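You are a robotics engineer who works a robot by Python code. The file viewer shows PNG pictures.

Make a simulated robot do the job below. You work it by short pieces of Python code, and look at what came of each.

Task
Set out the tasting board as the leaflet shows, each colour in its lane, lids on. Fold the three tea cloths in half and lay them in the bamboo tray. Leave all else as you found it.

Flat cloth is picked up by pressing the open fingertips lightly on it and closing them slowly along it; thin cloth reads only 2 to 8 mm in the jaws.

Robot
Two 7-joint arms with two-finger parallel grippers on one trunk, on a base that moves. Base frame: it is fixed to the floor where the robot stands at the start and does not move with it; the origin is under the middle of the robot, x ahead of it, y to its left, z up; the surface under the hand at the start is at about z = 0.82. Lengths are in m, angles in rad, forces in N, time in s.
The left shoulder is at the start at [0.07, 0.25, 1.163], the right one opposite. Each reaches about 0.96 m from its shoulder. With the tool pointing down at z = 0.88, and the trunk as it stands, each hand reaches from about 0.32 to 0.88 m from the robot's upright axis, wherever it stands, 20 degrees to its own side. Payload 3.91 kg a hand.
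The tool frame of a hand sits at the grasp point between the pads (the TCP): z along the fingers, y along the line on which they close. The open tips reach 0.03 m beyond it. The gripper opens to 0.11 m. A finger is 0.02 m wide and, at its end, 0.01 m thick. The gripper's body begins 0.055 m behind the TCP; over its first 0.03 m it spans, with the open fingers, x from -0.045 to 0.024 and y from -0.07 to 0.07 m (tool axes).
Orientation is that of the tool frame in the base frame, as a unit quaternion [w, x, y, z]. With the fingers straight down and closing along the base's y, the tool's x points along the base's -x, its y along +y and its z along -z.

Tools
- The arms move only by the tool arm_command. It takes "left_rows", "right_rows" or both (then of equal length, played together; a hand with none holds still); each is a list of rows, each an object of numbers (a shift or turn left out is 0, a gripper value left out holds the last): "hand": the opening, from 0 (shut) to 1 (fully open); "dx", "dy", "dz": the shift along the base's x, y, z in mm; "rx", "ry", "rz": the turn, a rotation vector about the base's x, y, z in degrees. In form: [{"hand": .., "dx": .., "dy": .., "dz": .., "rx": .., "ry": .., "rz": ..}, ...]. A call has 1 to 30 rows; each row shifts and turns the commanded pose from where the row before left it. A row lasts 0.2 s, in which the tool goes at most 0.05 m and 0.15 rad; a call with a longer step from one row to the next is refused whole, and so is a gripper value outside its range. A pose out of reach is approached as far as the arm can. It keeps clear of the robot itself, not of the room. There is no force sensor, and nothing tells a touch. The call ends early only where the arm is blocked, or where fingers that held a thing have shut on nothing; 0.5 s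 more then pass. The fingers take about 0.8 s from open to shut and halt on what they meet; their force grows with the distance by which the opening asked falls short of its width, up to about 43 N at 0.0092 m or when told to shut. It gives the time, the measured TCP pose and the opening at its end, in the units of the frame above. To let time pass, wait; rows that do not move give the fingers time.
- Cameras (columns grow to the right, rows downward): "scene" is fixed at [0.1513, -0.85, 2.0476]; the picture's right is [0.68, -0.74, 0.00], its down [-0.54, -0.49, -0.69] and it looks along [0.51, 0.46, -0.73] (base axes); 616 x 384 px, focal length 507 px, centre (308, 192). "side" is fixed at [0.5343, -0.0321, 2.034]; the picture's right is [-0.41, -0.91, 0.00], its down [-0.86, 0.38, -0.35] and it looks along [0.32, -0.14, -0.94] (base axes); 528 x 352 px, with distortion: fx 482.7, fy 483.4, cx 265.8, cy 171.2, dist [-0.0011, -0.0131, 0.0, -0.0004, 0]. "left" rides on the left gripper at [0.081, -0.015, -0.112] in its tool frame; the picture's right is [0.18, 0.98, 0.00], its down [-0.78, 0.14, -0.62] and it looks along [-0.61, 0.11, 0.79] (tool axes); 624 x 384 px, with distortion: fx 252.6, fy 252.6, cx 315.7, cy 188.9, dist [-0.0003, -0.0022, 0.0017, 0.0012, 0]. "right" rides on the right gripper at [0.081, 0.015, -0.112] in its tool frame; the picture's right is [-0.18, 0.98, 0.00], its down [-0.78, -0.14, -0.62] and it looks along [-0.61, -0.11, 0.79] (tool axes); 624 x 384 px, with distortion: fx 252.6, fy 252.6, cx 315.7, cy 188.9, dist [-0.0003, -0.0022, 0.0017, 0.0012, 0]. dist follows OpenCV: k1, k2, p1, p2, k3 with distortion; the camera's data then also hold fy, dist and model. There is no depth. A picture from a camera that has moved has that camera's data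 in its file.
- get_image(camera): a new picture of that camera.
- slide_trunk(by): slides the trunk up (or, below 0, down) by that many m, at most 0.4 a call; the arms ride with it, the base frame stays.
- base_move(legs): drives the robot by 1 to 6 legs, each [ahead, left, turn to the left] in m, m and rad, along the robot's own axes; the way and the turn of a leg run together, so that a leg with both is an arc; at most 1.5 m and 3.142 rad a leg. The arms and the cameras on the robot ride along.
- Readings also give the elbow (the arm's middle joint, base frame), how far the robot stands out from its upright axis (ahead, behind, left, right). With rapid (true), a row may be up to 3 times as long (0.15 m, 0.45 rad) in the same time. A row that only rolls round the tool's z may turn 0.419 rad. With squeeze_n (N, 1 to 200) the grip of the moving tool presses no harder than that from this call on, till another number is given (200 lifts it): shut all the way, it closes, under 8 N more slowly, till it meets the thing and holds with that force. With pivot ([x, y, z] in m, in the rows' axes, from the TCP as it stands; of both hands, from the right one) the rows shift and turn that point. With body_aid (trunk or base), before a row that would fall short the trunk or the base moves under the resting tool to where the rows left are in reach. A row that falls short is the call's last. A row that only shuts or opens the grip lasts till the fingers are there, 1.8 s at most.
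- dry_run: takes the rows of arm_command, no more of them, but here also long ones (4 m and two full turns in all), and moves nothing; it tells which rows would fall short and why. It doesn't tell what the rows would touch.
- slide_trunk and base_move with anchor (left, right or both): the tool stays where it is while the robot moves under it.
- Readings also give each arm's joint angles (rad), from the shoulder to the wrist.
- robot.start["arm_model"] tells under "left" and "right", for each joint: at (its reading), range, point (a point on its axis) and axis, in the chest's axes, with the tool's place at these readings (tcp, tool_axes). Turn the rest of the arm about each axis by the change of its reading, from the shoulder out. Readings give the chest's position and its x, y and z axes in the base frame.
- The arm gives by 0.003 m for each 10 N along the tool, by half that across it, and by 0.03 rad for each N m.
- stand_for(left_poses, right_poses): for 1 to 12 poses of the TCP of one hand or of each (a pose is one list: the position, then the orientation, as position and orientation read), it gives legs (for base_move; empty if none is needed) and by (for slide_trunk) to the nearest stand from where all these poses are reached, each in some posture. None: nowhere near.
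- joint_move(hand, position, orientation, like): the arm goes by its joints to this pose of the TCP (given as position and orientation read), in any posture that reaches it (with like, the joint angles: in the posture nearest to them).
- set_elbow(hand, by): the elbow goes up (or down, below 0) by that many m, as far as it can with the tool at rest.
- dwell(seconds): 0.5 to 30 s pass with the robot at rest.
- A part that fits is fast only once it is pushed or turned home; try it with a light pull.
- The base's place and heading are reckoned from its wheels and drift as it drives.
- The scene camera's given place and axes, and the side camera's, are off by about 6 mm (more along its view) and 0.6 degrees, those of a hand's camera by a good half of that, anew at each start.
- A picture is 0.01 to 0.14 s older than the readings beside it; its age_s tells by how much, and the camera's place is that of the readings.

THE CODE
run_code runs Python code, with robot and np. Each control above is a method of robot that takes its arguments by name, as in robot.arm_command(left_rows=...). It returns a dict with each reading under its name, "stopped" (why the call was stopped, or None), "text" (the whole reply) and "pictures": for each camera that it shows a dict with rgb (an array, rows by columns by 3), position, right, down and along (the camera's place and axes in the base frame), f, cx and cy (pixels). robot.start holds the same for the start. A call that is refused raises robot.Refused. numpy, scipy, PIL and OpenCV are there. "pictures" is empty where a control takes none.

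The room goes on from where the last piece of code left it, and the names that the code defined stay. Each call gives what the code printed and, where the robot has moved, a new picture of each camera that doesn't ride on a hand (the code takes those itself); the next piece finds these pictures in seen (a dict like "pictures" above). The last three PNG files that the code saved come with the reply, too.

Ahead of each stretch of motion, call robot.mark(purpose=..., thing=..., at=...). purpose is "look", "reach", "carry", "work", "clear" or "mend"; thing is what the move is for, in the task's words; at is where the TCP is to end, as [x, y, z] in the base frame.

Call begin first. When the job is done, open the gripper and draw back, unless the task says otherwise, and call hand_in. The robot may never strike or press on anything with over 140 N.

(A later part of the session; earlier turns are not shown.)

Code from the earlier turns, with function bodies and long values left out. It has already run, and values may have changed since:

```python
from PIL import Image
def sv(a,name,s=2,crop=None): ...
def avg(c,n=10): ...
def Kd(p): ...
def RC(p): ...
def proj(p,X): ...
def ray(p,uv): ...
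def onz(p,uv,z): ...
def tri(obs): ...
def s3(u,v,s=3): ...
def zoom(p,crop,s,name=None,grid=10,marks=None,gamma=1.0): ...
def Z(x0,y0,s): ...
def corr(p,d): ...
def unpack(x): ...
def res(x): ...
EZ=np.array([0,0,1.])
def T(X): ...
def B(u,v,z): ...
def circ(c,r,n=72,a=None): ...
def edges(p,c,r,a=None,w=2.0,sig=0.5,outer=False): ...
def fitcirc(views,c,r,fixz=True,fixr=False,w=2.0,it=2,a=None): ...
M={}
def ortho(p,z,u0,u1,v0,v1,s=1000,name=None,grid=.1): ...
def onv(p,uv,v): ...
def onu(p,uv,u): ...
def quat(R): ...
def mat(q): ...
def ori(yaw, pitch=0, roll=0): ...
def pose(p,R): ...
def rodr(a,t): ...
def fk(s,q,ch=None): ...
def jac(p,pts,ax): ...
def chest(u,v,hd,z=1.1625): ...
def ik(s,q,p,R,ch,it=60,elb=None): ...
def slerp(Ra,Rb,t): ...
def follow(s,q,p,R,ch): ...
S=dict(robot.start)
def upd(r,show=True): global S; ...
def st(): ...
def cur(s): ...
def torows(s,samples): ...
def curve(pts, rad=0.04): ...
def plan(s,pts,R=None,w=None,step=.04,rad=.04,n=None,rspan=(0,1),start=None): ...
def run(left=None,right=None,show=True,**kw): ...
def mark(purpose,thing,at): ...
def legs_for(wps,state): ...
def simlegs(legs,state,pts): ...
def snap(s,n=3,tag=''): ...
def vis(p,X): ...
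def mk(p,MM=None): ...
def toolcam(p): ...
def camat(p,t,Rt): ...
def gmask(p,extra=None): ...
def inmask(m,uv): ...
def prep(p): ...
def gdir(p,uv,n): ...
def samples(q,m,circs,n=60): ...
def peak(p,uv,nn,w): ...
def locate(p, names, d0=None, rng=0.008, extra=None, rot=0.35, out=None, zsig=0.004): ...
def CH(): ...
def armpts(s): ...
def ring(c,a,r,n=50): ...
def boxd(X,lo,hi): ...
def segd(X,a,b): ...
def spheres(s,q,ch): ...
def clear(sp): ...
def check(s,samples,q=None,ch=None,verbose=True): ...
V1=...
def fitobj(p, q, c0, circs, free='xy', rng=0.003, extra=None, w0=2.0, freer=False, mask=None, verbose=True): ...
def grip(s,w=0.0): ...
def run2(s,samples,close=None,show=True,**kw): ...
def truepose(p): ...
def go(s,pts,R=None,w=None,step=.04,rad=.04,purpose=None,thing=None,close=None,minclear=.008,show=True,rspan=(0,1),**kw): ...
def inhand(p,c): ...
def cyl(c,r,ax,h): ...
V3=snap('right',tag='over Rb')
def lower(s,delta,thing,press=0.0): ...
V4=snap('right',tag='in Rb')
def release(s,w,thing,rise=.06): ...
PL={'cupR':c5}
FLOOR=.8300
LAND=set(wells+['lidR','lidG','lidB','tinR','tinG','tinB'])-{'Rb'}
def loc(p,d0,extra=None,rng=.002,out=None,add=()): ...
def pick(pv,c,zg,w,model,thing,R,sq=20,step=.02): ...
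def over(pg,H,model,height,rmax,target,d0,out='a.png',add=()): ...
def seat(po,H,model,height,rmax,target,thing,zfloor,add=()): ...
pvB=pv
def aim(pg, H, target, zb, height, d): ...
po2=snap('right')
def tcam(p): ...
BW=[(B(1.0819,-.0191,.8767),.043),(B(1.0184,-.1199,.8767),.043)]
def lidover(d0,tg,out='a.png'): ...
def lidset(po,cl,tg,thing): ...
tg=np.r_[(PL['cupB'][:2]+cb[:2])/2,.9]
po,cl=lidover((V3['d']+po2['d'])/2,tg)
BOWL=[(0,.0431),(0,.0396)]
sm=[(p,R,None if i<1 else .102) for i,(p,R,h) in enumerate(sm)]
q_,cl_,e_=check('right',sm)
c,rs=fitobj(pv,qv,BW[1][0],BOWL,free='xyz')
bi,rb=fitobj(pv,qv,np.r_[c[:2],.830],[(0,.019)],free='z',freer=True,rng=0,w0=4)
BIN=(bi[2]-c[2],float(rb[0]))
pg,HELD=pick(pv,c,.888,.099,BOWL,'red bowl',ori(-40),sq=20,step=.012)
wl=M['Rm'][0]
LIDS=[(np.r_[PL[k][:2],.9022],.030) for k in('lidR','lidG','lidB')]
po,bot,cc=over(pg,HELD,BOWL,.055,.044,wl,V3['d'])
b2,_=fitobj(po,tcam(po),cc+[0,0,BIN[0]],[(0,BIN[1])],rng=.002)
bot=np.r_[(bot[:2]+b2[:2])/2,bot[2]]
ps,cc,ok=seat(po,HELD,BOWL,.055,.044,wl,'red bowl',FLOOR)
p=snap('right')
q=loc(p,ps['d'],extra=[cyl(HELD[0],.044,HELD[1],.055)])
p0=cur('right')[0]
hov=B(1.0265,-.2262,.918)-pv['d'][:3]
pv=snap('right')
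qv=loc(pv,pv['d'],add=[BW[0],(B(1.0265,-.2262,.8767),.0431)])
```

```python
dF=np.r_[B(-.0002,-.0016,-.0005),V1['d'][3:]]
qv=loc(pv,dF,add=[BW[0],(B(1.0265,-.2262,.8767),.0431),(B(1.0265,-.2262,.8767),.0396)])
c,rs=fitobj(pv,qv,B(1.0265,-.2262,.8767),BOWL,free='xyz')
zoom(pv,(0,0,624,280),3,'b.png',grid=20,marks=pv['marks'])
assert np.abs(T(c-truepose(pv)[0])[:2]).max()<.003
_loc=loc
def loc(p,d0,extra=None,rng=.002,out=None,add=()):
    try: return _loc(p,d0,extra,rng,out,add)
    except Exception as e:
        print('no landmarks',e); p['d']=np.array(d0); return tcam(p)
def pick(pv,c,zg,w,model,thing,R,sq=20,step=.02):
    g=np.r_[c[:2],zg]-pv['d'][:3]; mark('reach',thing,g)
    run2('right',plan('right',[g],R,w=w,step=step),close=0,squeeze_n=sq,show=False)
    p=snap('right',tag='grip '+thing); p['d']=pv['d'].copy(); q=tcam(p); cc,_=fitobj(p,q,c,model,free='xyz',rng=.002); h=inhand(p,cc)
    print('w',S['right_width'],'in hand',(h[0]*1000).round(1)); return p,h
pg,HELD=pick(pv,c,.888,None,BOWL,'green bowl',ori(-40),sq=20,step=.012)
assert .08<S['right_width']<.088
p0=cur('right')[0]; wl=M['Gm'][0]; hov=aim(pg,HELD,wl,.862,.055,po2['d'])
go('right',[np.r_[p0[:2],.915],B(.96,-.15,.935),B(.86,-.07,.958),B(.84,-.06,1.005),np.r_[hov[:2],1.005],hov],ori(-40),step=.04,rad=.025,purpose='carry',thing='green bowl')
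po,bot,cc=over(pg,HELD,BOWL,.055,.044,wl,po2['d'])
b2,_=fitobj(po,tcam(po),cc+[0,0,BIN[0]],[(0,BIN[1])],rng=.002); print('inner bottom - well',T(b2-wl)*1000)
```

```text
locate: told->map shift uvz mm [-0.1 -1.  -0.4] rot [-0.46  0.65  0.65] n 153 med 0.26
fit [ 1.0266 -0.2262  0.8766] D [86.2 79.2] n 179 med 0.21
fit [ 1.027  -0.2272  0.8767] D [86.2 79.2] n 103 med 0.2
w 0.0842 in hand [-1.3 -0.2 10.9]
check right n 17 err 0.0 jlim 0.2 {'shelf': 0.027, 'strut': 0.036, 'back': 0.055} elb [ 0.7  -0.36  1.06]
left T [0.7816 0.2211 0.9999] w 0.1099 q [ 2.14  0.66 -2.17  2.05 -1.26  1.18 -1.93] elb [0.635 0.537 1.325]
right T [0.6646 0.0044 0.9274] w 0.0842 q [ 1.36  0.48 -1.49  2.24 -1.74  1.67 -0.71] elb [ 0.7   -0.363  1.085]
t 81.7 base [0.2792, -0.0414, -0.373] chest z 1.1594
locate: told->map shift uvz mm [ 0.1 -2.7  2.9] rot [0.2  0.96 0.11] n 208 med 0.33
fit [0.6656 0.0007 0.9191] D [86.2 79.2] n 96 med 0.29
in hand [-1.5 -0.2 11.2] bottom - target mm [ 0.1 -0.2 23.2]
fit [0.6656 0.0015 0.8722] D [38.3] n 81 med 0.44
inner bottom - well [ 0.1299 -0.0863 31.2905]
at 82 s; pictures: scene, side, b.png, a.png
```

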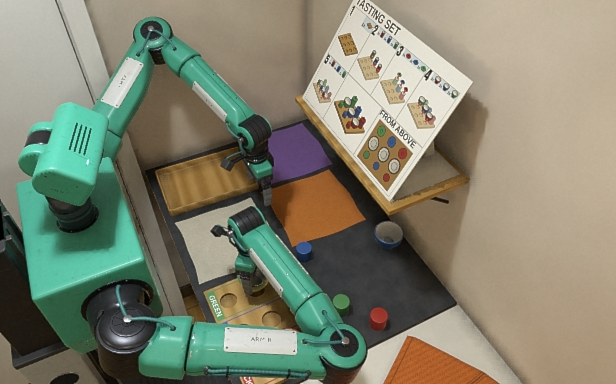

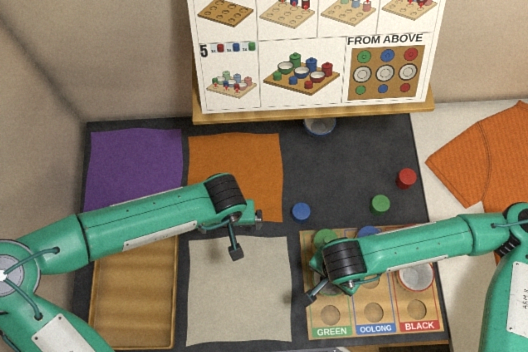

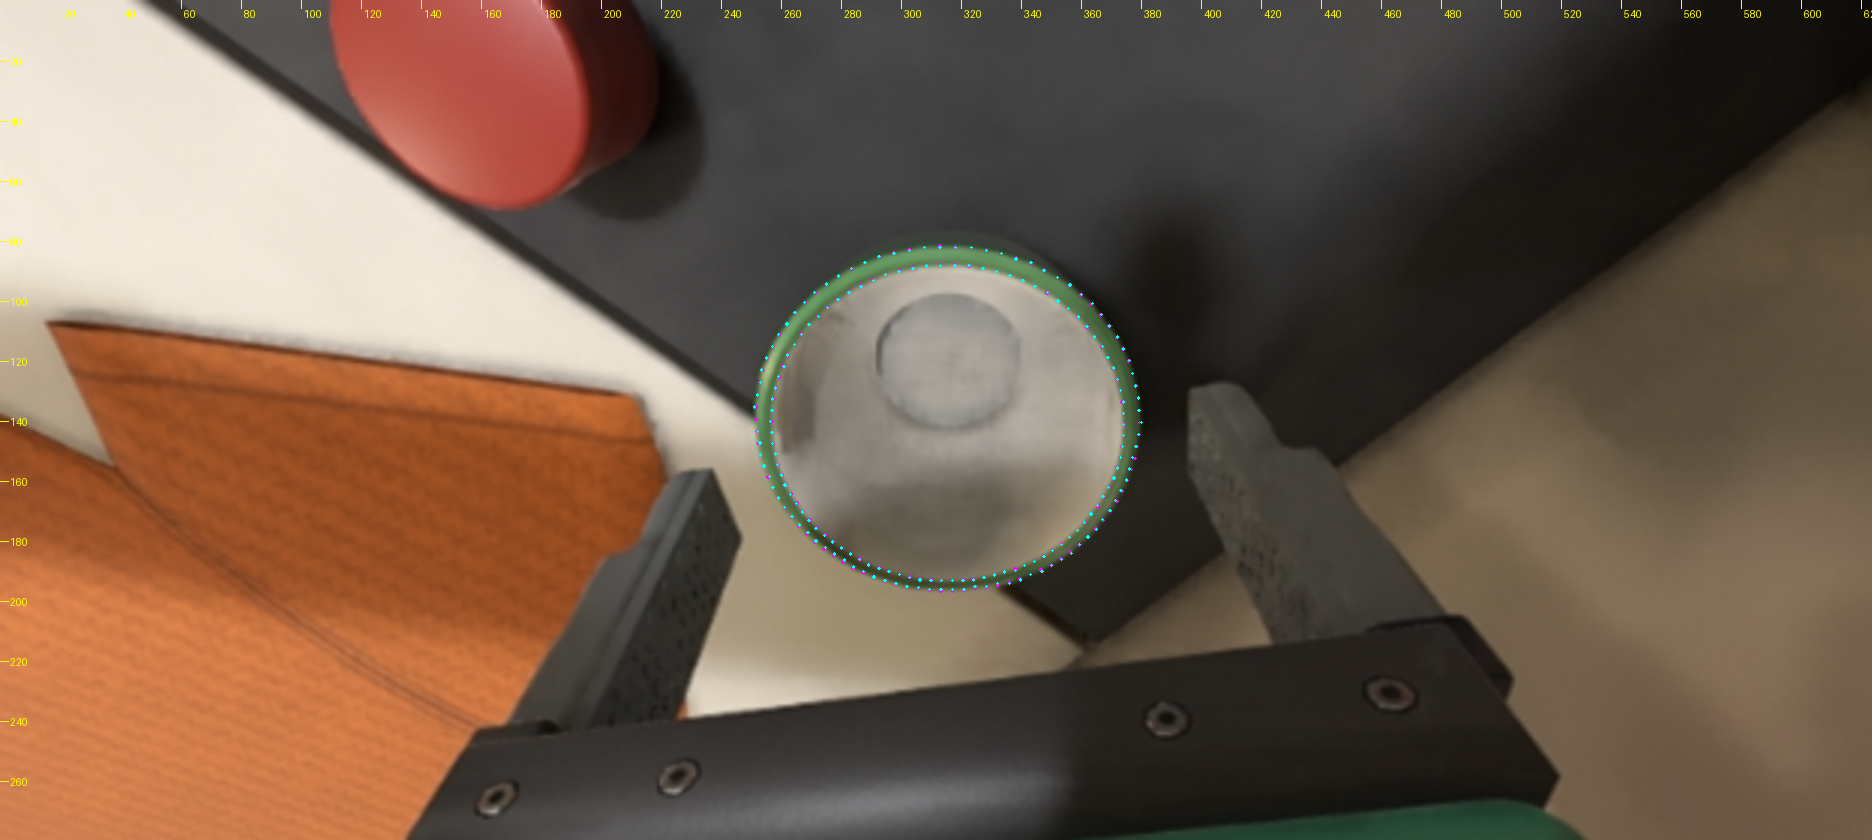

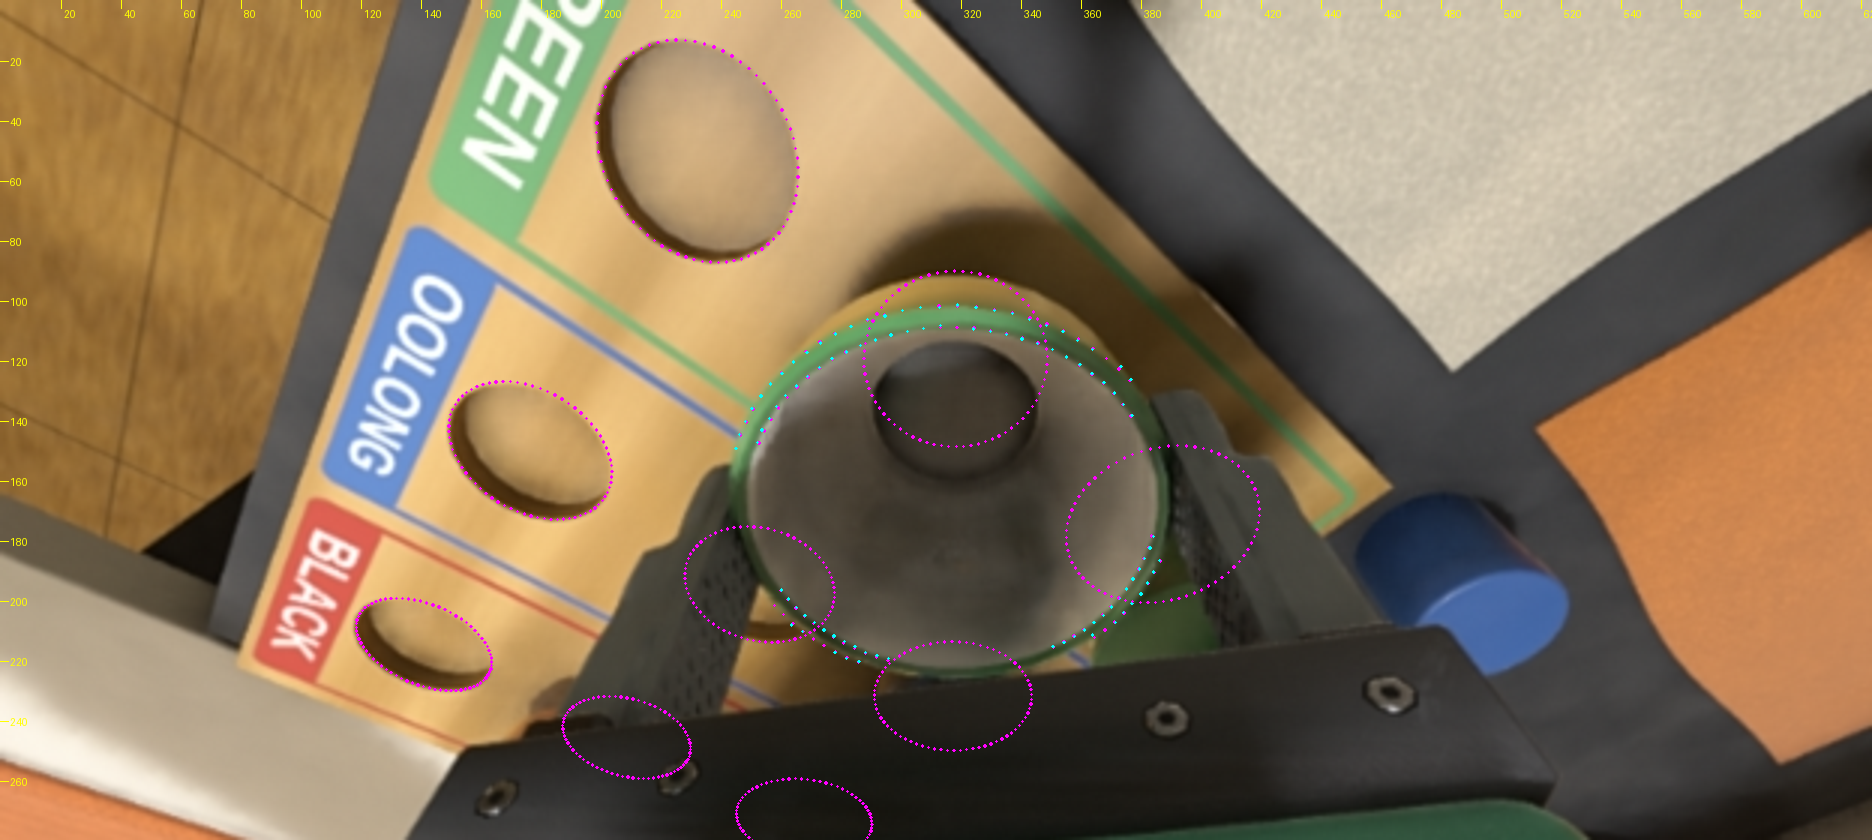

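```python
bot=np.r_[(bot[:2]+b2[:2])/2,bot[2]]
lower('right',np.r_[wl[:2],FLOOR]-bot,'green bowl')
ps,cc,ok=seat(po,HELD,BOWL,.055,.044,wl,'green bowl',FLOOR)
assert ok
release('right',.1,'green bowl'); LAND.discard('Gm')
p=snap('right'); q=loc(p,ps['d'],extra=[cyl(HELD[0],.044,HELD[1],.055)]); PL['bowlG'],_=fitobj(p,q,cc,BOWL,free='xyz',rng=.001)
p0=cur('right')[0]; RB=ori(-5,10); cB=B(1.0819,-.0191,.8767); hov=cB+[0,0,.042]-B(.005,0,0)-dF[:3]
go('right',[np.r_[p0[:2],.972],B(.85,-.015,.968),B(.98,-.019,.93),hov],RB,w=.1,step=.04,rad=.022,purpose='reach',thing='blue bowl',rspan=(.2,.95))
pv=snap('right'); qv=loc(pv,dF,add=[(cB,.0431),(cB,.0396)])
c,rs=fitobj(pv,qv,cB,BOWL,free='xyz')
zoom(pv,(0,0,624,280),3,'a.png',grid=20,marks=pv['marks'])
```

```text
short of aim mm [0.6 0.5 1.1] w 0.0842 None
locate: told->map shift uvz mm [-0.5 -2.7  3.1] rot [0.26 1.11 0.09] n 192 med 0.27
fit [0.6655 0.0012 0.8863] D [86.2 79.2] n 94 med 0.25
seat error mm [ 0.  -0.3  1.3] slip [-0.3 -0.   0.2]
locate: told->map shift uvz mm [-1.2 -2.8  4.1] rot [0.27 0.27 0.07] n 152 med 0.31
fit [0.6651 0.0023 0.8876] D [86.2 79.2] n 119 med 0.24
check right n 15 err 0.0 jlim 0.27 {'shelf': 0.029, 'back': 0.038} elb [ 0.74 -0.23  1.12]
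left T [0.7811 0.2209 1.    ] w 0.1099 q [ 2.13  0.66 -2.17  2.05 -1.27  1.18 -1.93] elb [0.636 0.536 1.327]
right T [ 1.077  -0.0182  0.92  ] w 0.1003 q [ 1.47  0.15 -1.5   0.85 -1.81  1.41 -2.35] elb [ 0.741 -0.236  1.123]
t 87.3 base [0.2792, -0.0414, -0.373] chest z 1.1631
locate: told->map shift uvz mm [-1.4 -3.1 -1. ] rot [-0.13  0.03 -0.  ] n 106 med 0.23
fit [ 1.0819 -0.0191  0.8767] D [86.2 79.2] n 164 med 0.18
at 87 s; pictures: scene, side, a.png
```

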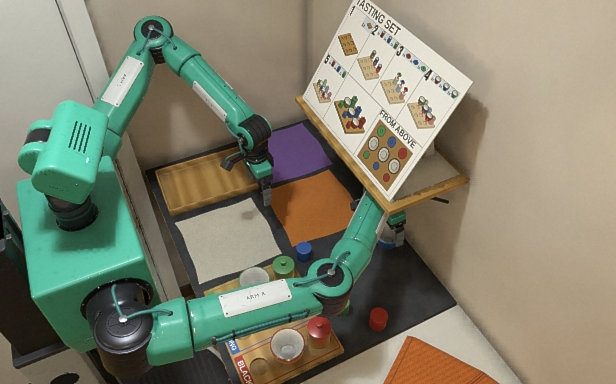

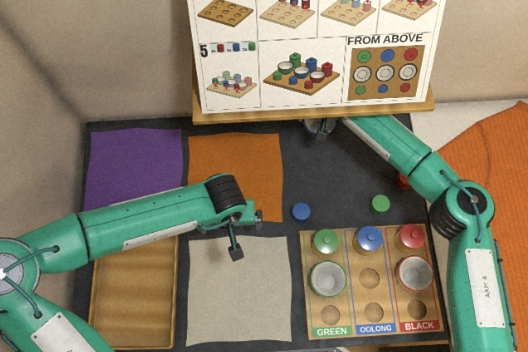

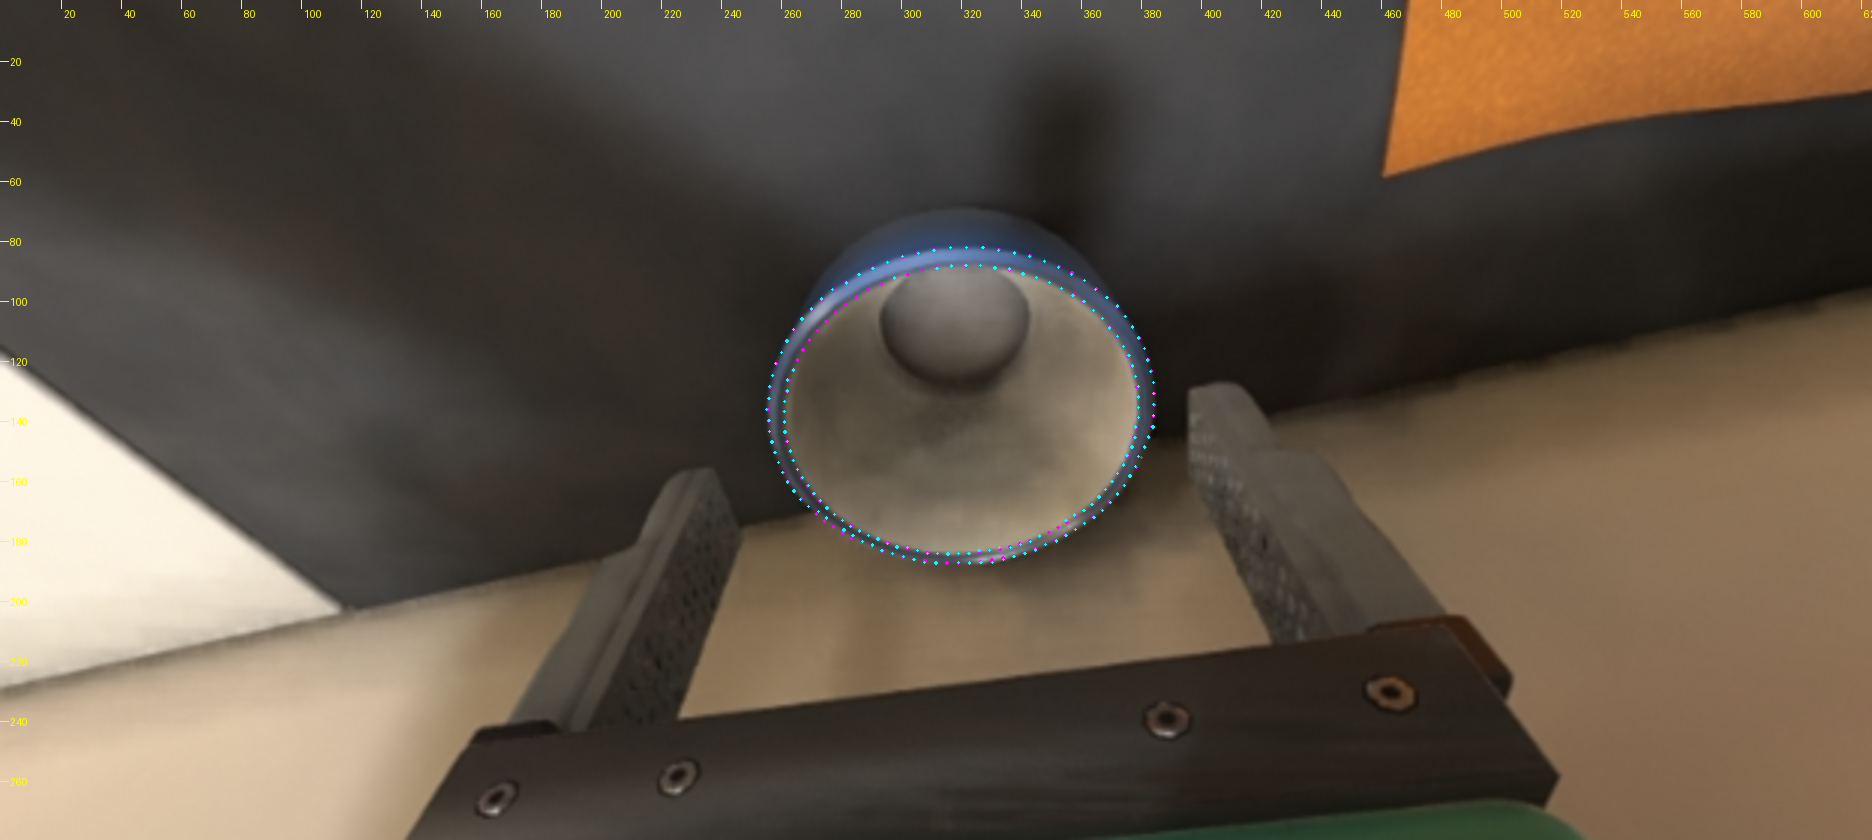

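```python
def pick(pv,c,zg,w,model,thing,R,sq=20,step=.02):
    g=c-R[:,2]*((zg-c[2])/-R[2,2])-pv['d'][:3]; mark('reach',thing,g)
    run2('right',plan('right',[g],R,w=w,step=step),close=0,squeeze_n=sq,show=False)
    p=snap('right',tag='grip '+thing); p['d']=pv['d'].copy(); q=tcam(p); cc,_=fitobj(p,q,c,model,free='xyz',rng=.002); h=inhand(p,cc)
    print('w',S['right_width'],'in hand',(h[0]*1000).round(1)); return p,h
pg,HELD=pick(pv,c,.888,None,BOWL,'blue bowl',RB,sq=20,step=.012)
assert .08<S['right_width']<.088
RP=ori(-45,10); p0=cur('right')[0]; wl=M['Bm'][0]; dm=(po['d']+V3['d'])/2
hov=np.r_[wl[:2],.862]-(RP@HELD[0]-.055*EZ)-dm[:3]
go('right',[np.r_[p0[:2],.915],B(.97,-.035,.935),B(.875,-.05,.955),B(.85,-.055,1.005),np.r_[hov[:2],1.005],hov],RP,step=.04,rad=.025,purpose='carry',thing='blue bowl',rspan=(.15,.75))
po,bot,cc=over(pg,HELD,BOWL,.055,.044,wl,dm,add=[(PL['bowlG']*[1,1,0]+[0,0,.885],.0396)])
b2,_=fitobj(po,tcam(po),cc+[0,0,BIN[0]],[(0,BIN[1])],rng=.002); print('inner bottom - well',T(b2-wl)*1000)
```

```text
fit [ 1.0821 -0.0185  0.8772] D [86.2 79.2] n 118 med 0.3
w 0.0848 in hand [-0.1 -0.2 10.4]
check right n 17 err 0.0 jlim 0.1 {'shelf': 0.032, 'back': 0.038} elb [ 0.65 -0.44  1.1 ]
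left T [0.7816 0.2203 0.9999] w 0.1099 q [ 2.13  0.66 -2.17  2.05 -1.27  1.18 -1.93] elb [0.636 0.536 1.327]
right T [ 0.6646 -0.1005  0.9244] w 0.0848 q [ 1.43  0.72 -1.6   2.4  -1.85  1.71 -0.7 ] elb [ 0.651 -0.446  1.117]
t 93.8 base [0.2792, -0.0414, -0.373] chest z 1.1625
locate: told->map shift uvz mm [-1.5 -2.3  2.5] rot [-0.18  0.57  0.31] n 132 med 0.27
fit [ 0.6644 -0.1049  0.9162] D [86.2 79.2] n 113 med 0.34
in hand [-0.5 -0.5 10.9] bottom - target mm [-1.1 -2.8 20.4]
fit [ 0.6657 -0.107   0.8693] D [38.3] n 50 med 0.71
inner bottom - well [ 0.0812 -4.4668 28.4474]
at 94 s; pictures: scene, side, a.png
```

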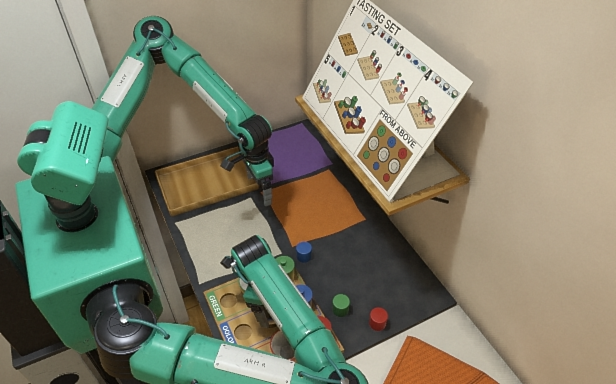

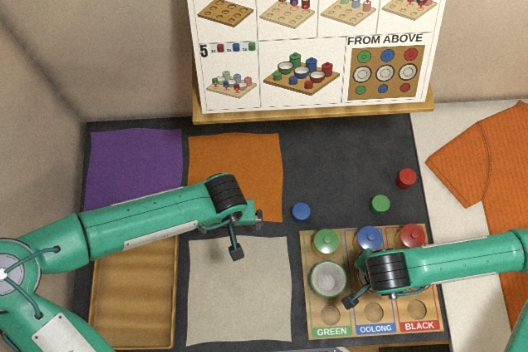

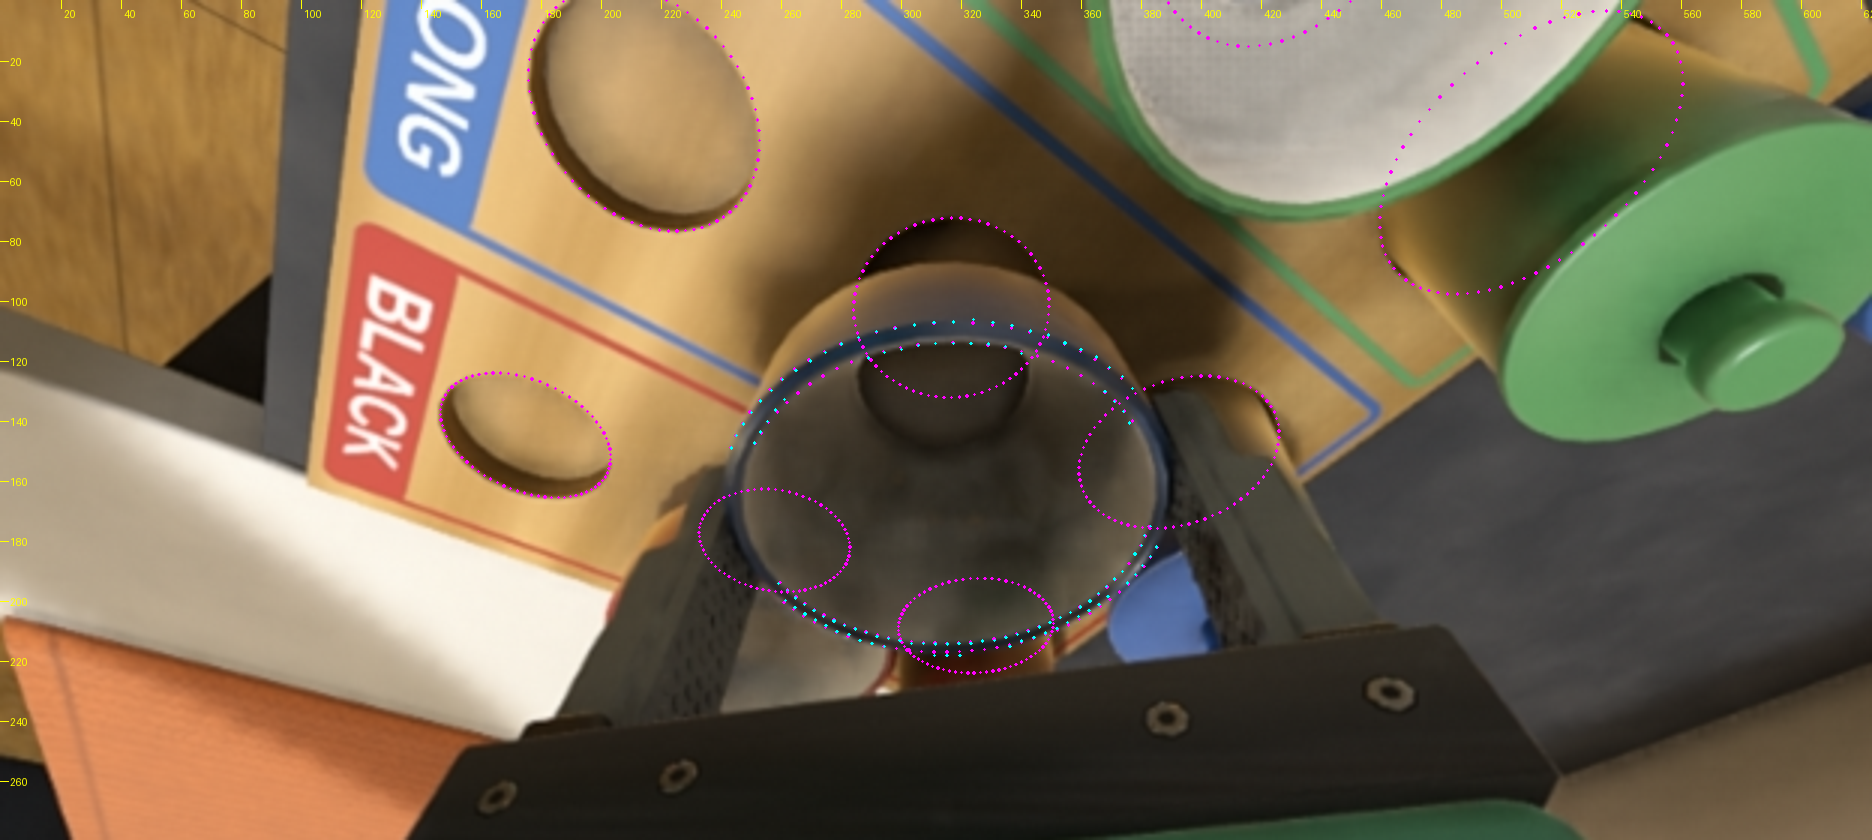

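```python
a=pg['rgb'];b=po['rgb']
Image.fromarray(np.hstack([np.array(zoom(x,(230,70,400,230),5,gamma=.55,marks=[proj(tcam(x),circ(cx+[0,0,BIN[0]],BIN[1]))])) for x,cx in((pg,truepose(pg)[0]+truepose(pg)[1]@HELD[0]),(po,cc))])).save('b.png')
print(T(truepose(po)[1]@HELD[1]))
```

```text
[-0.0017  0.0082  1.    ]
at 94 s; pictures: b.png
```

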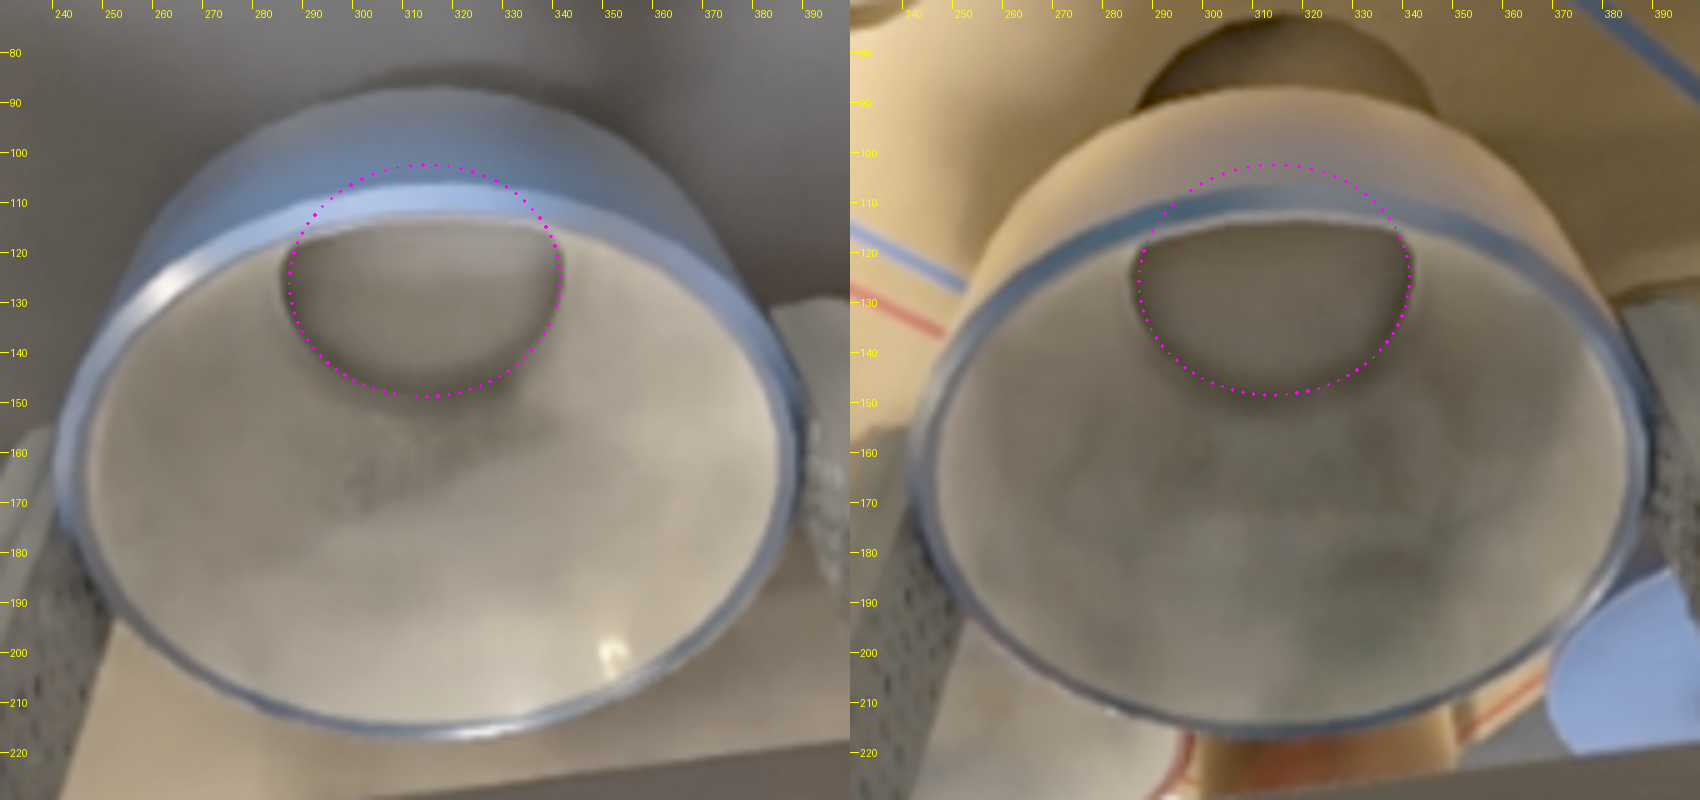

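```python
lower('right',np.r_[wl[:2],FLOOR]-bot,'blue bowl')
ps,cc,ok=seat(po,HELD,BOWL,.055,.044,wl,'blue bowl',FLOOR,add=[(PL['bowlG']*[1,1,0]+[0,0,.885],.0396)])
zoom(ps,(0,0,624,280),3,'b.png',grid=20,marks=ps['marks'])
assert ok
release('right',.098,'blue bowl'); LAND.discard('Bm')
p=snap('right'); q=loc(p,ps['d'],extra=[cyl(HELD[0],.044,HELD[1],.055)]); PL['bowlB'],_=fitobj(p,q,cc,BOWL,free='xyz',rng=.001)
ch=CH(); ch2=(ch[0],ch[1]+[0,0,.18])
for s in('left','right'): print(s,clear(spheres(s,np.array(S[s+'_joint angles']),ch2)))
mark('clear','blue bowl (rise with the trunk for the near row)',cur('right')[0]+[0,0,.18])
upd(robot.slide_trunk(by=.18))
pv=snap('right'); BOWLS=[(np.r_[PL[k][:2],.885],.0431) for k in('bowlR','bowlG','bowlB')]
qv=loc(pv,ps['d'],add=LIDS+BOWLS,out='a.png')
for k in('bowlR','bowlG','bowlB'):
    try: fitobj(pv,qv,np.r_[PL[k][:2],.885],BOWL,free='xyz',rng=.001)
    except Exception as e: print(k,e)
```

```text
short of aim mm [-0.3  0.6  0.9] w 0.0848 None
locate: told->map shift uvz mm [-1.9 -2.3  2.3] rot [-0.07  0.63  0.32] n 148 med 0.35
fit [ 0.6643 -0.1011  0.8864] D [86.2 79.2] n 109 med 0.33
seat error mm [-1.3  1.5  1.4] slip [ 0.1 -0.5 -0.3]
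locate: told->map shift uvz mm [-2.  -1.5  4.9] rot [0.49 0.2  0.33] n 109 med 0.21
fit [ 0.6645 -0.1008  0.8883] D [86.2 79.2] n 136 med 0.26
left {'shelf': 0.08695301150409832, 'strut': 0.17955846626385835, 'back': 0.3089530115040983, 'wall': 0.029044804106758304, 'door': 0.016340552577789505, 'handle': 0.19836708191051305, 'table': 0.3651910170273495}
right {'shelf': 0.20449102962182295, 'strut': 0.28352679940040737, 'back': 0.42031292578759766, 'wall': 0.6154092583400175, 'door': 0.49786946806887, 'handle': 0.4849740359280783, 'table': 0.25962159100835075}
left T [0.7816 0.2204 1.1796] w 0.1099 q [ 2.13  0.66 -2.17  2.05 -1.27  1.18 -1.93] elb [0.637 0.536 1.507]
right T [ 0.665  -0.097   1.0735] w 0.0977 q [ 1.38  0.71 -1.66  2.38 -1.94  1.67 -0.7 ] elb [ 0.652 -0.443  1.282]
t 98.1 base [0.2792, -0.0414, -0.373] chest z 1.3439
locate: told->map shift uvz mm [-1.2 -2.2  3.1] rot [-0.07  0.57  0.31] n 446 med 0.33
fit [ 0.6648 -0.2035  0.8881] D [86.2 79.2] n 119 med 0.22
fit [0.6655 0.0025 0.885 ] D [86.2 79.2] n 11 med 0.12
fit [ 0.665  -0.1011  0.8876] D [86.2 79.2] n 147 med 0.26
at 98 s; pictures: scene, side, b.png, a.png
```

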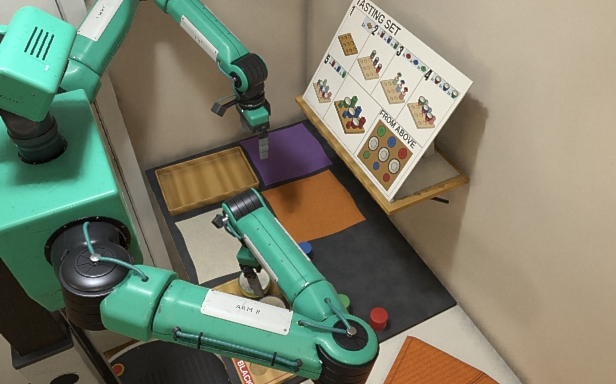

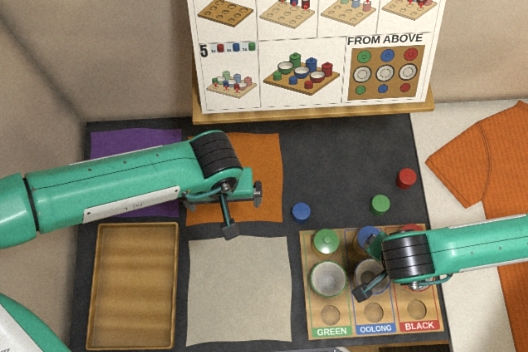

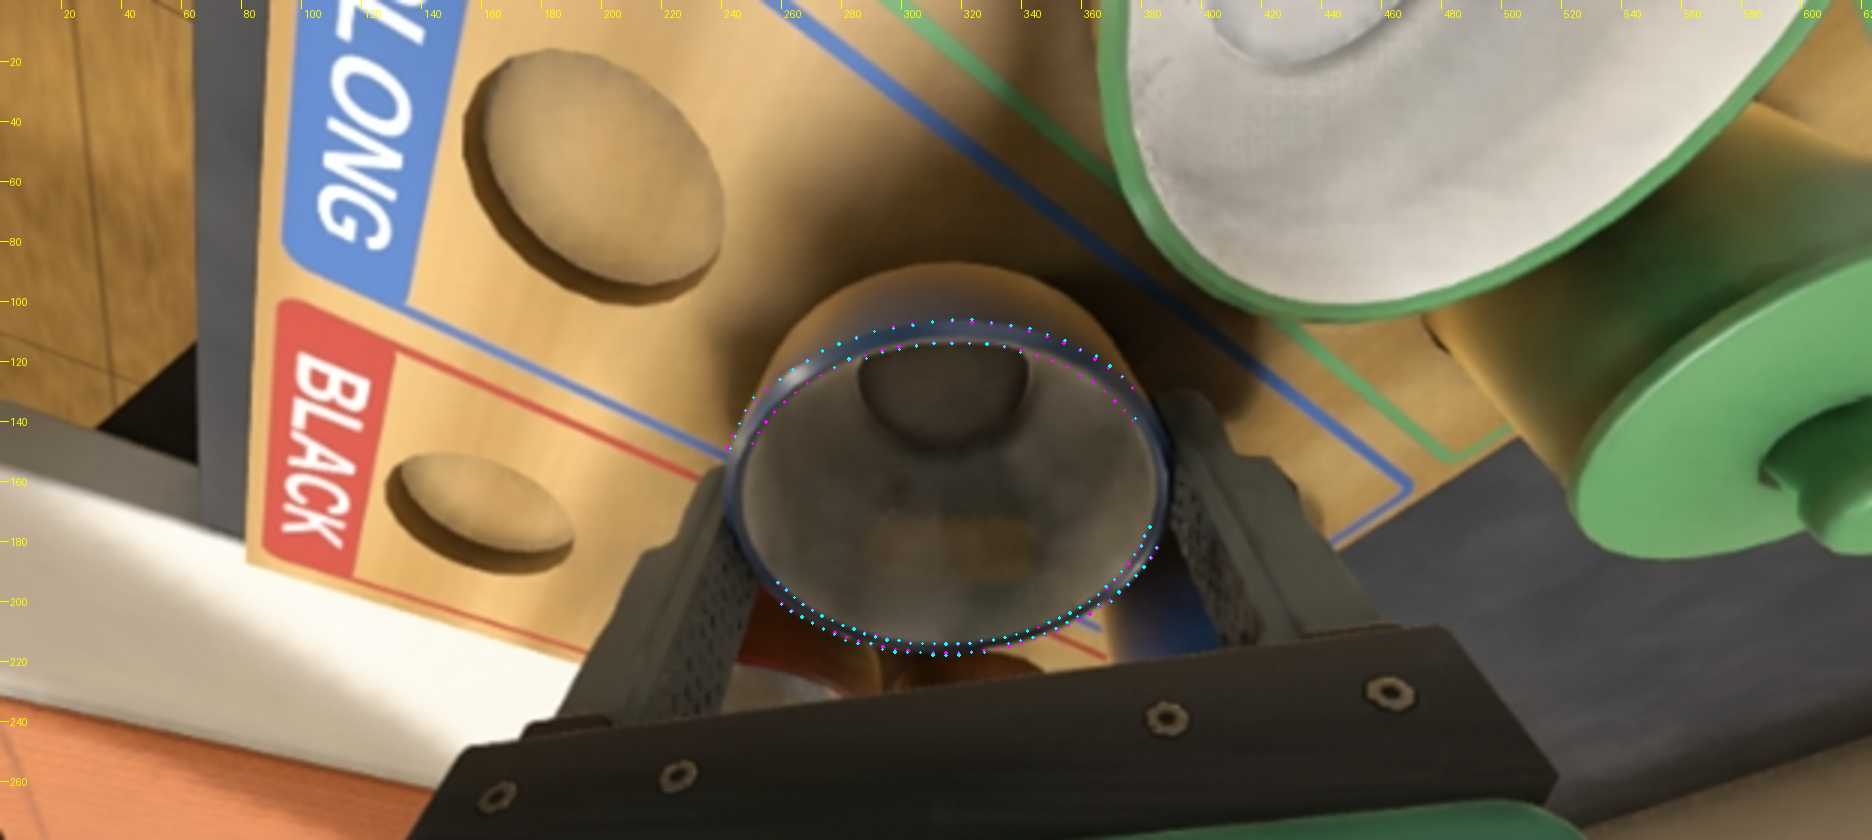

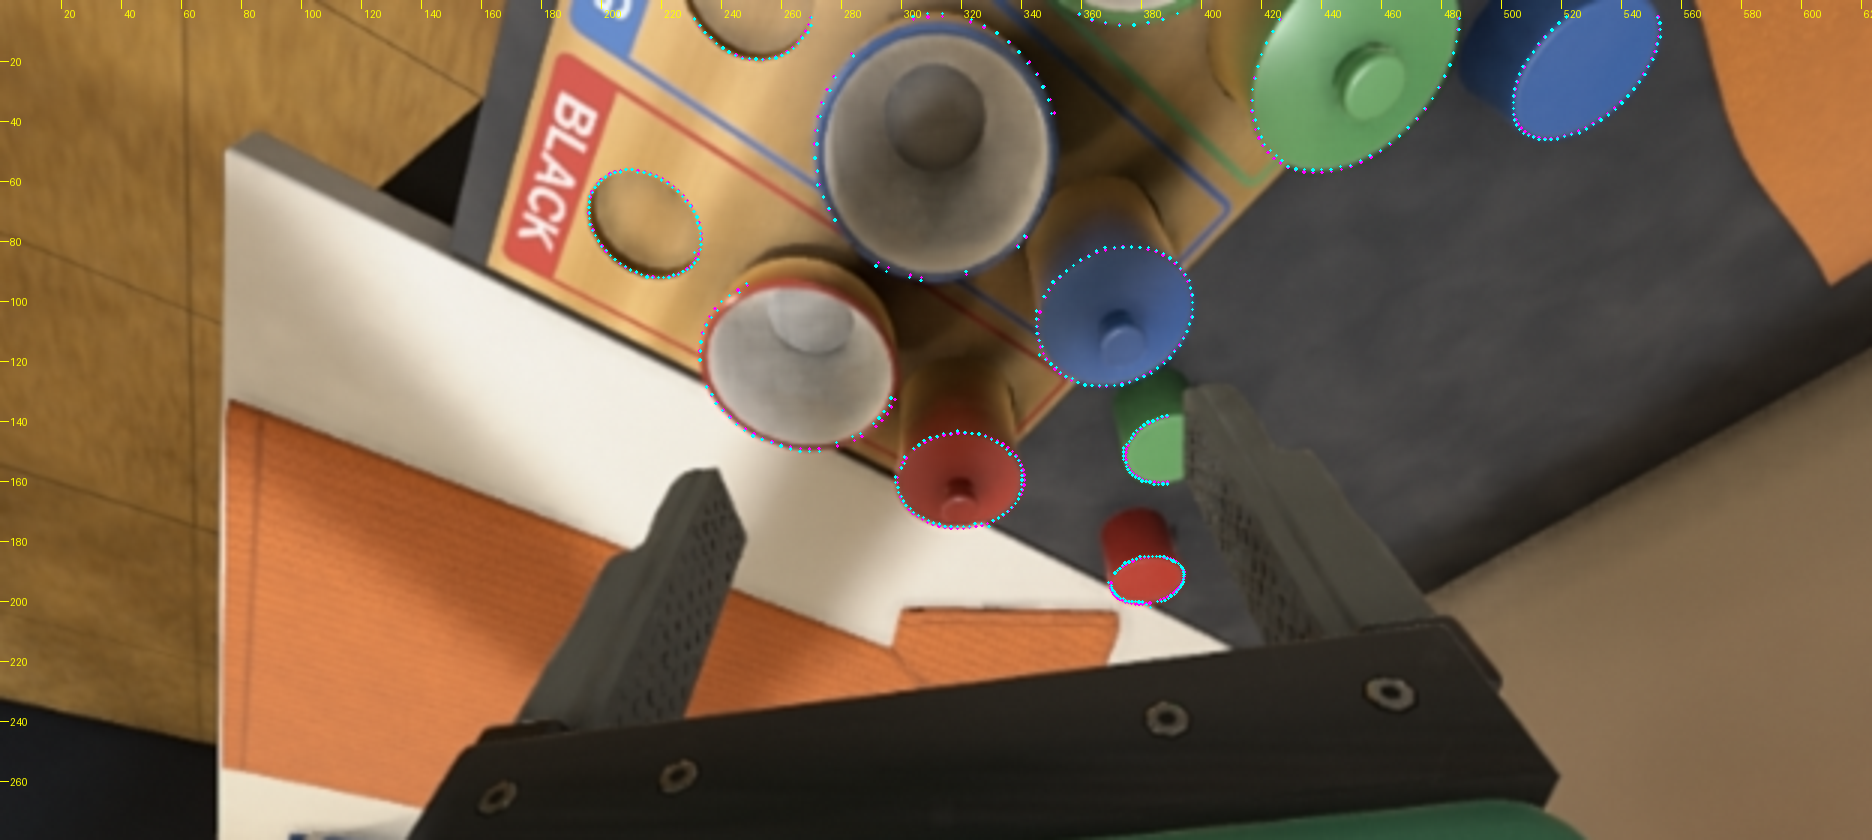

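```python
for v,n in((V4,'Rm'),(V4,'Bb'),(po2,'Bm'),(po2,'Bf'),(po2,'Rf'),(po2,'Rm')):
    q=tcam(v); dirn=M[n][0]-q['position']; a0=np.arctan2(dirn[1],dirn[0])
    print(n,end=' '); fitobj(v,q,np.r_[M[n][0][:2],.832],[(0,M[n][1],a0+np.radians(np.linspace(-50,50,30)))],free='z',rng=0,w0=3.5)
dH=pv['d'].copy()
TIN=[(0,.0223)]
RT=ori(-12); hov=M['tinG'][0]+[0,0,.043]-V1['d'][:3]
go('right',[B(.8466,-.15,.99),hov],RT,w=.062,step=.04,rad=.05,purpose='reach',thing='green tin',rspan=(0,.8))
pv=snap('right'); qv=loc(pv,V1['d'],add=LIDS)
c,rs=fitobj(pv,qv,M['tinG'][0],TIN,free='xy')
zoom(pv,(0,0,624,280),3,'a.png',grid=20,marks=pv['marks'])
```

```text
Rm fit [ 0.6656 -0.2064  0.8319] D [50.7] n 28 med 0.15
Bb fit [ 0.7516 -0.1024  0.8317] D [60.6] n 17 med 0.13
Bm fit [ 0.6656 -0.1026  0.8316] D [50.8] n 30 med 0.11
Bf fit [ 0.5853 -0.1025  0.8318] D [47.1] n 30 med 0.13
Rf fit [ 0.5854 -0.2064  0.8323] D [46.3] n 30 med 0.11
Rm fit [ 0.6656 -0.2064  0.8321] D [50.7] n 30 med 0.1
check right n 9 err 0.0 jlim 0.2 {'shelf': 0.044} elb [ 0.65 -0.43  1.24]
left T [0.7816 0.2207 1.1801] w 0.1099 q [ 2.13  0.66 -2.17  2.05 -1.27  1.18 -1.93] elb [0.635 0.537 1.506]
right T [ 0.8467 -0.1512  0.9096] w 0.0617 q [ 1.24  0.69 -1.74  1.64 -1.88  1.22 -1.91] elb [ 0.644 -0.435  1.234]
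t 100.3 base [0.2792, -0.0414, -0.373] chest z 1.3425
locate: told->map shift uvz mm [-2.2 -2.3 -0. ] rot [-1.15  0.95  0.45] n 104 med 0.25
fit [ 0.8466 -0.152   0.8667] D [44.6] n 86 med 0.18
at 100 s; pictures: scene, side, a.png
```

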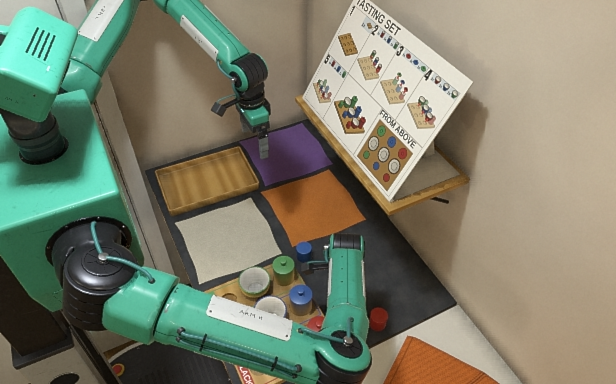

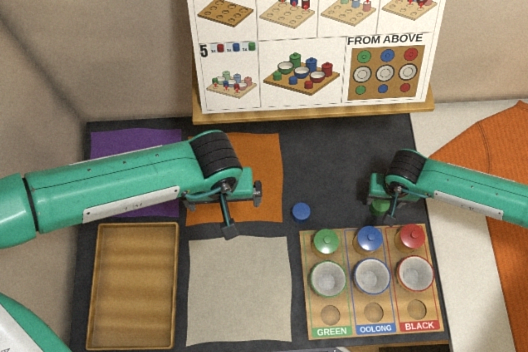

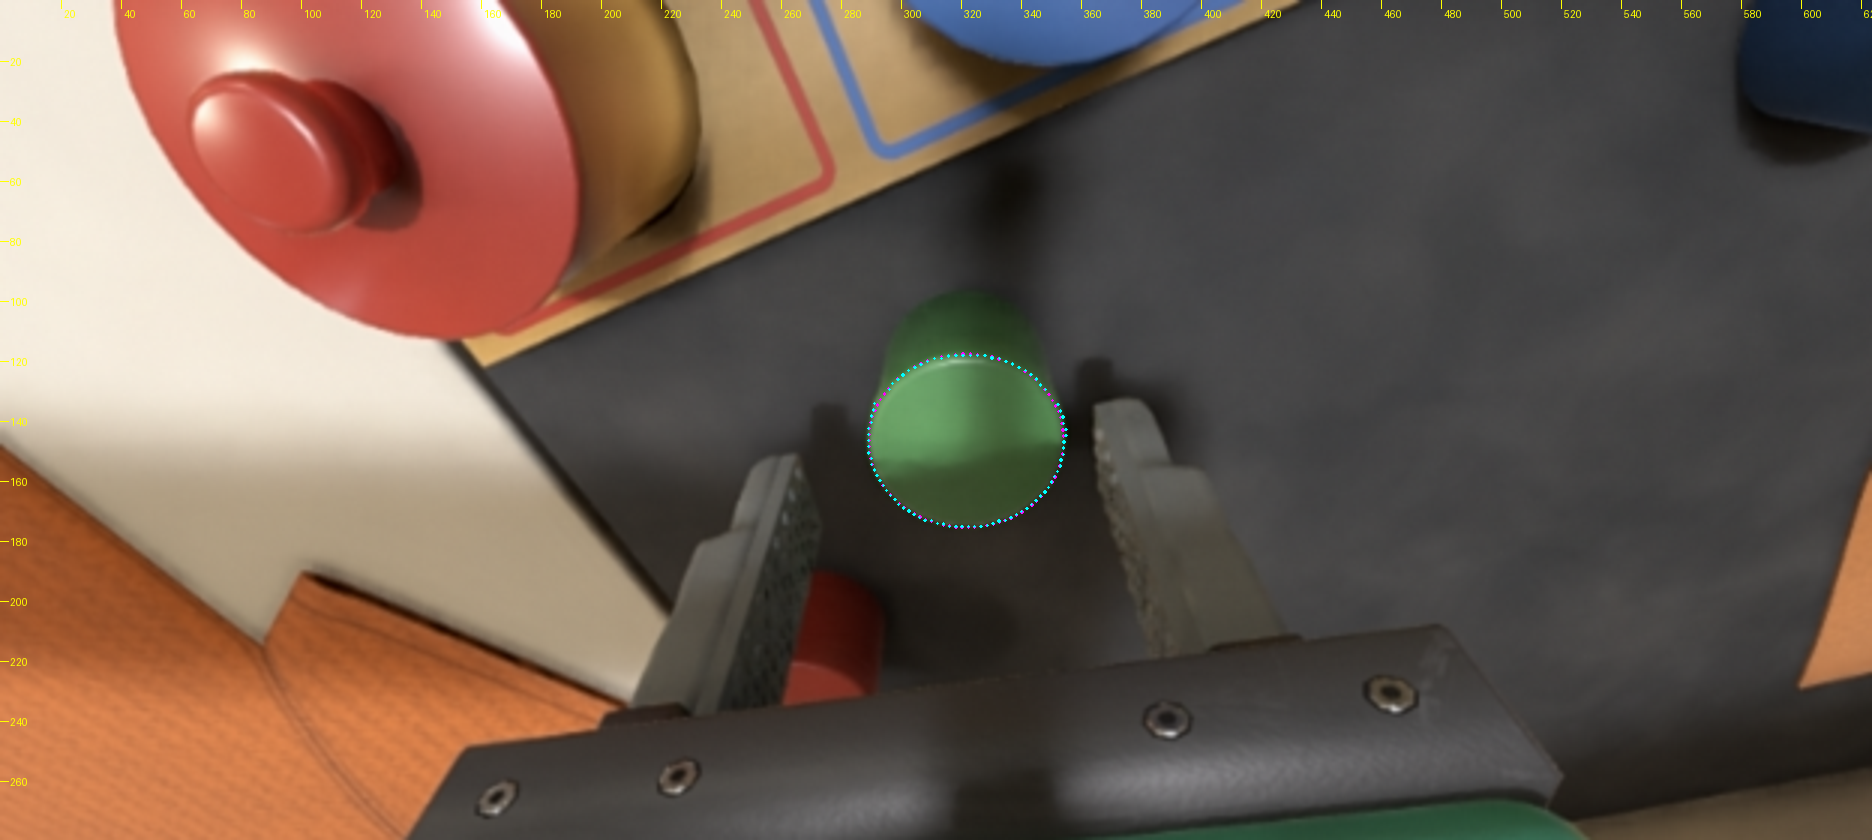

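```python
FLOOR=.8312
dT=np.r_[B(-.0008,-.0018,.0003),B(*np.radians([-.25,.5,.3]))]
def hovermeas(c0,model):
    p=snap('right'); p['d']=dT.copy(); c,_=fitobj(p,tcam(p),c0,model,free='xy'); return p,c
pv,c=hovermeas(M['tinG'][0],TIN)
LAND.discard('tinG')
pg,HELD=pick(pv,c,.874,None,TIN,'green tin',RT,sq=20,step=.015)
assert .04<S['right_width']<.047
HT=.0442
p0=cur('right')[0]; wl=M['Gf'][0]; hov=aim(pg,HELD,wl,.858,HT,dH)
go('right',[np.r_[p0[:2],.988],B(.70,-.07,.985),np.r_[hov[:2],.965],hov],RT,step=.04,rad=.03,purpose='carry',thing='green tin')
po,bot,cc=over(pg,HELD,TIN,HT,.023,wl,dH)
```

```text
fit [ 0.8485 -0.1508  0.8667] D [44.6] n 87 med 0.16
fit [ 0.8478 -0.1501  0.8679] D [44.6] n 52 med 0.18
w 0.0439 in hand [ 0.3 -0.1  6.7]
check right n 14 err 0.0 jlim 0.25 {'shelf': 0.039} elb [ 0.67 -0.35  1.16]
left T [0.7815 0.2209 1.1801] w 0.1099 q [ 2.13  0.66 -2.17  2.05 -1.27  1.18 -1.93] elb [0.636 0.536 1.506]
right T [0.5874 0.0035 0.9049] w 0.0439 q [ 1.06  0.45 -1.87  2.17 -2.25  1.43 -1.1 ] elb [ 0.662 -0.355  1.159]
t 105.9 base [0.2792, -0.0414, -0.373] chest z 1.3428
locate: told->map shift uvz mm [-4.6 -4.   4.5] rot [ 0.01 -0.03  0.48] n 130 med 0.27
fit [ 0.5841 -0.0012  0.9008] D [44.6] n 44 med 0.21
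in hand [-1.4 -0.4  8.6] bottom - target mm [-1.4 -2.3 15.7]
at 106 s; pictures: scene, side, a.png
```

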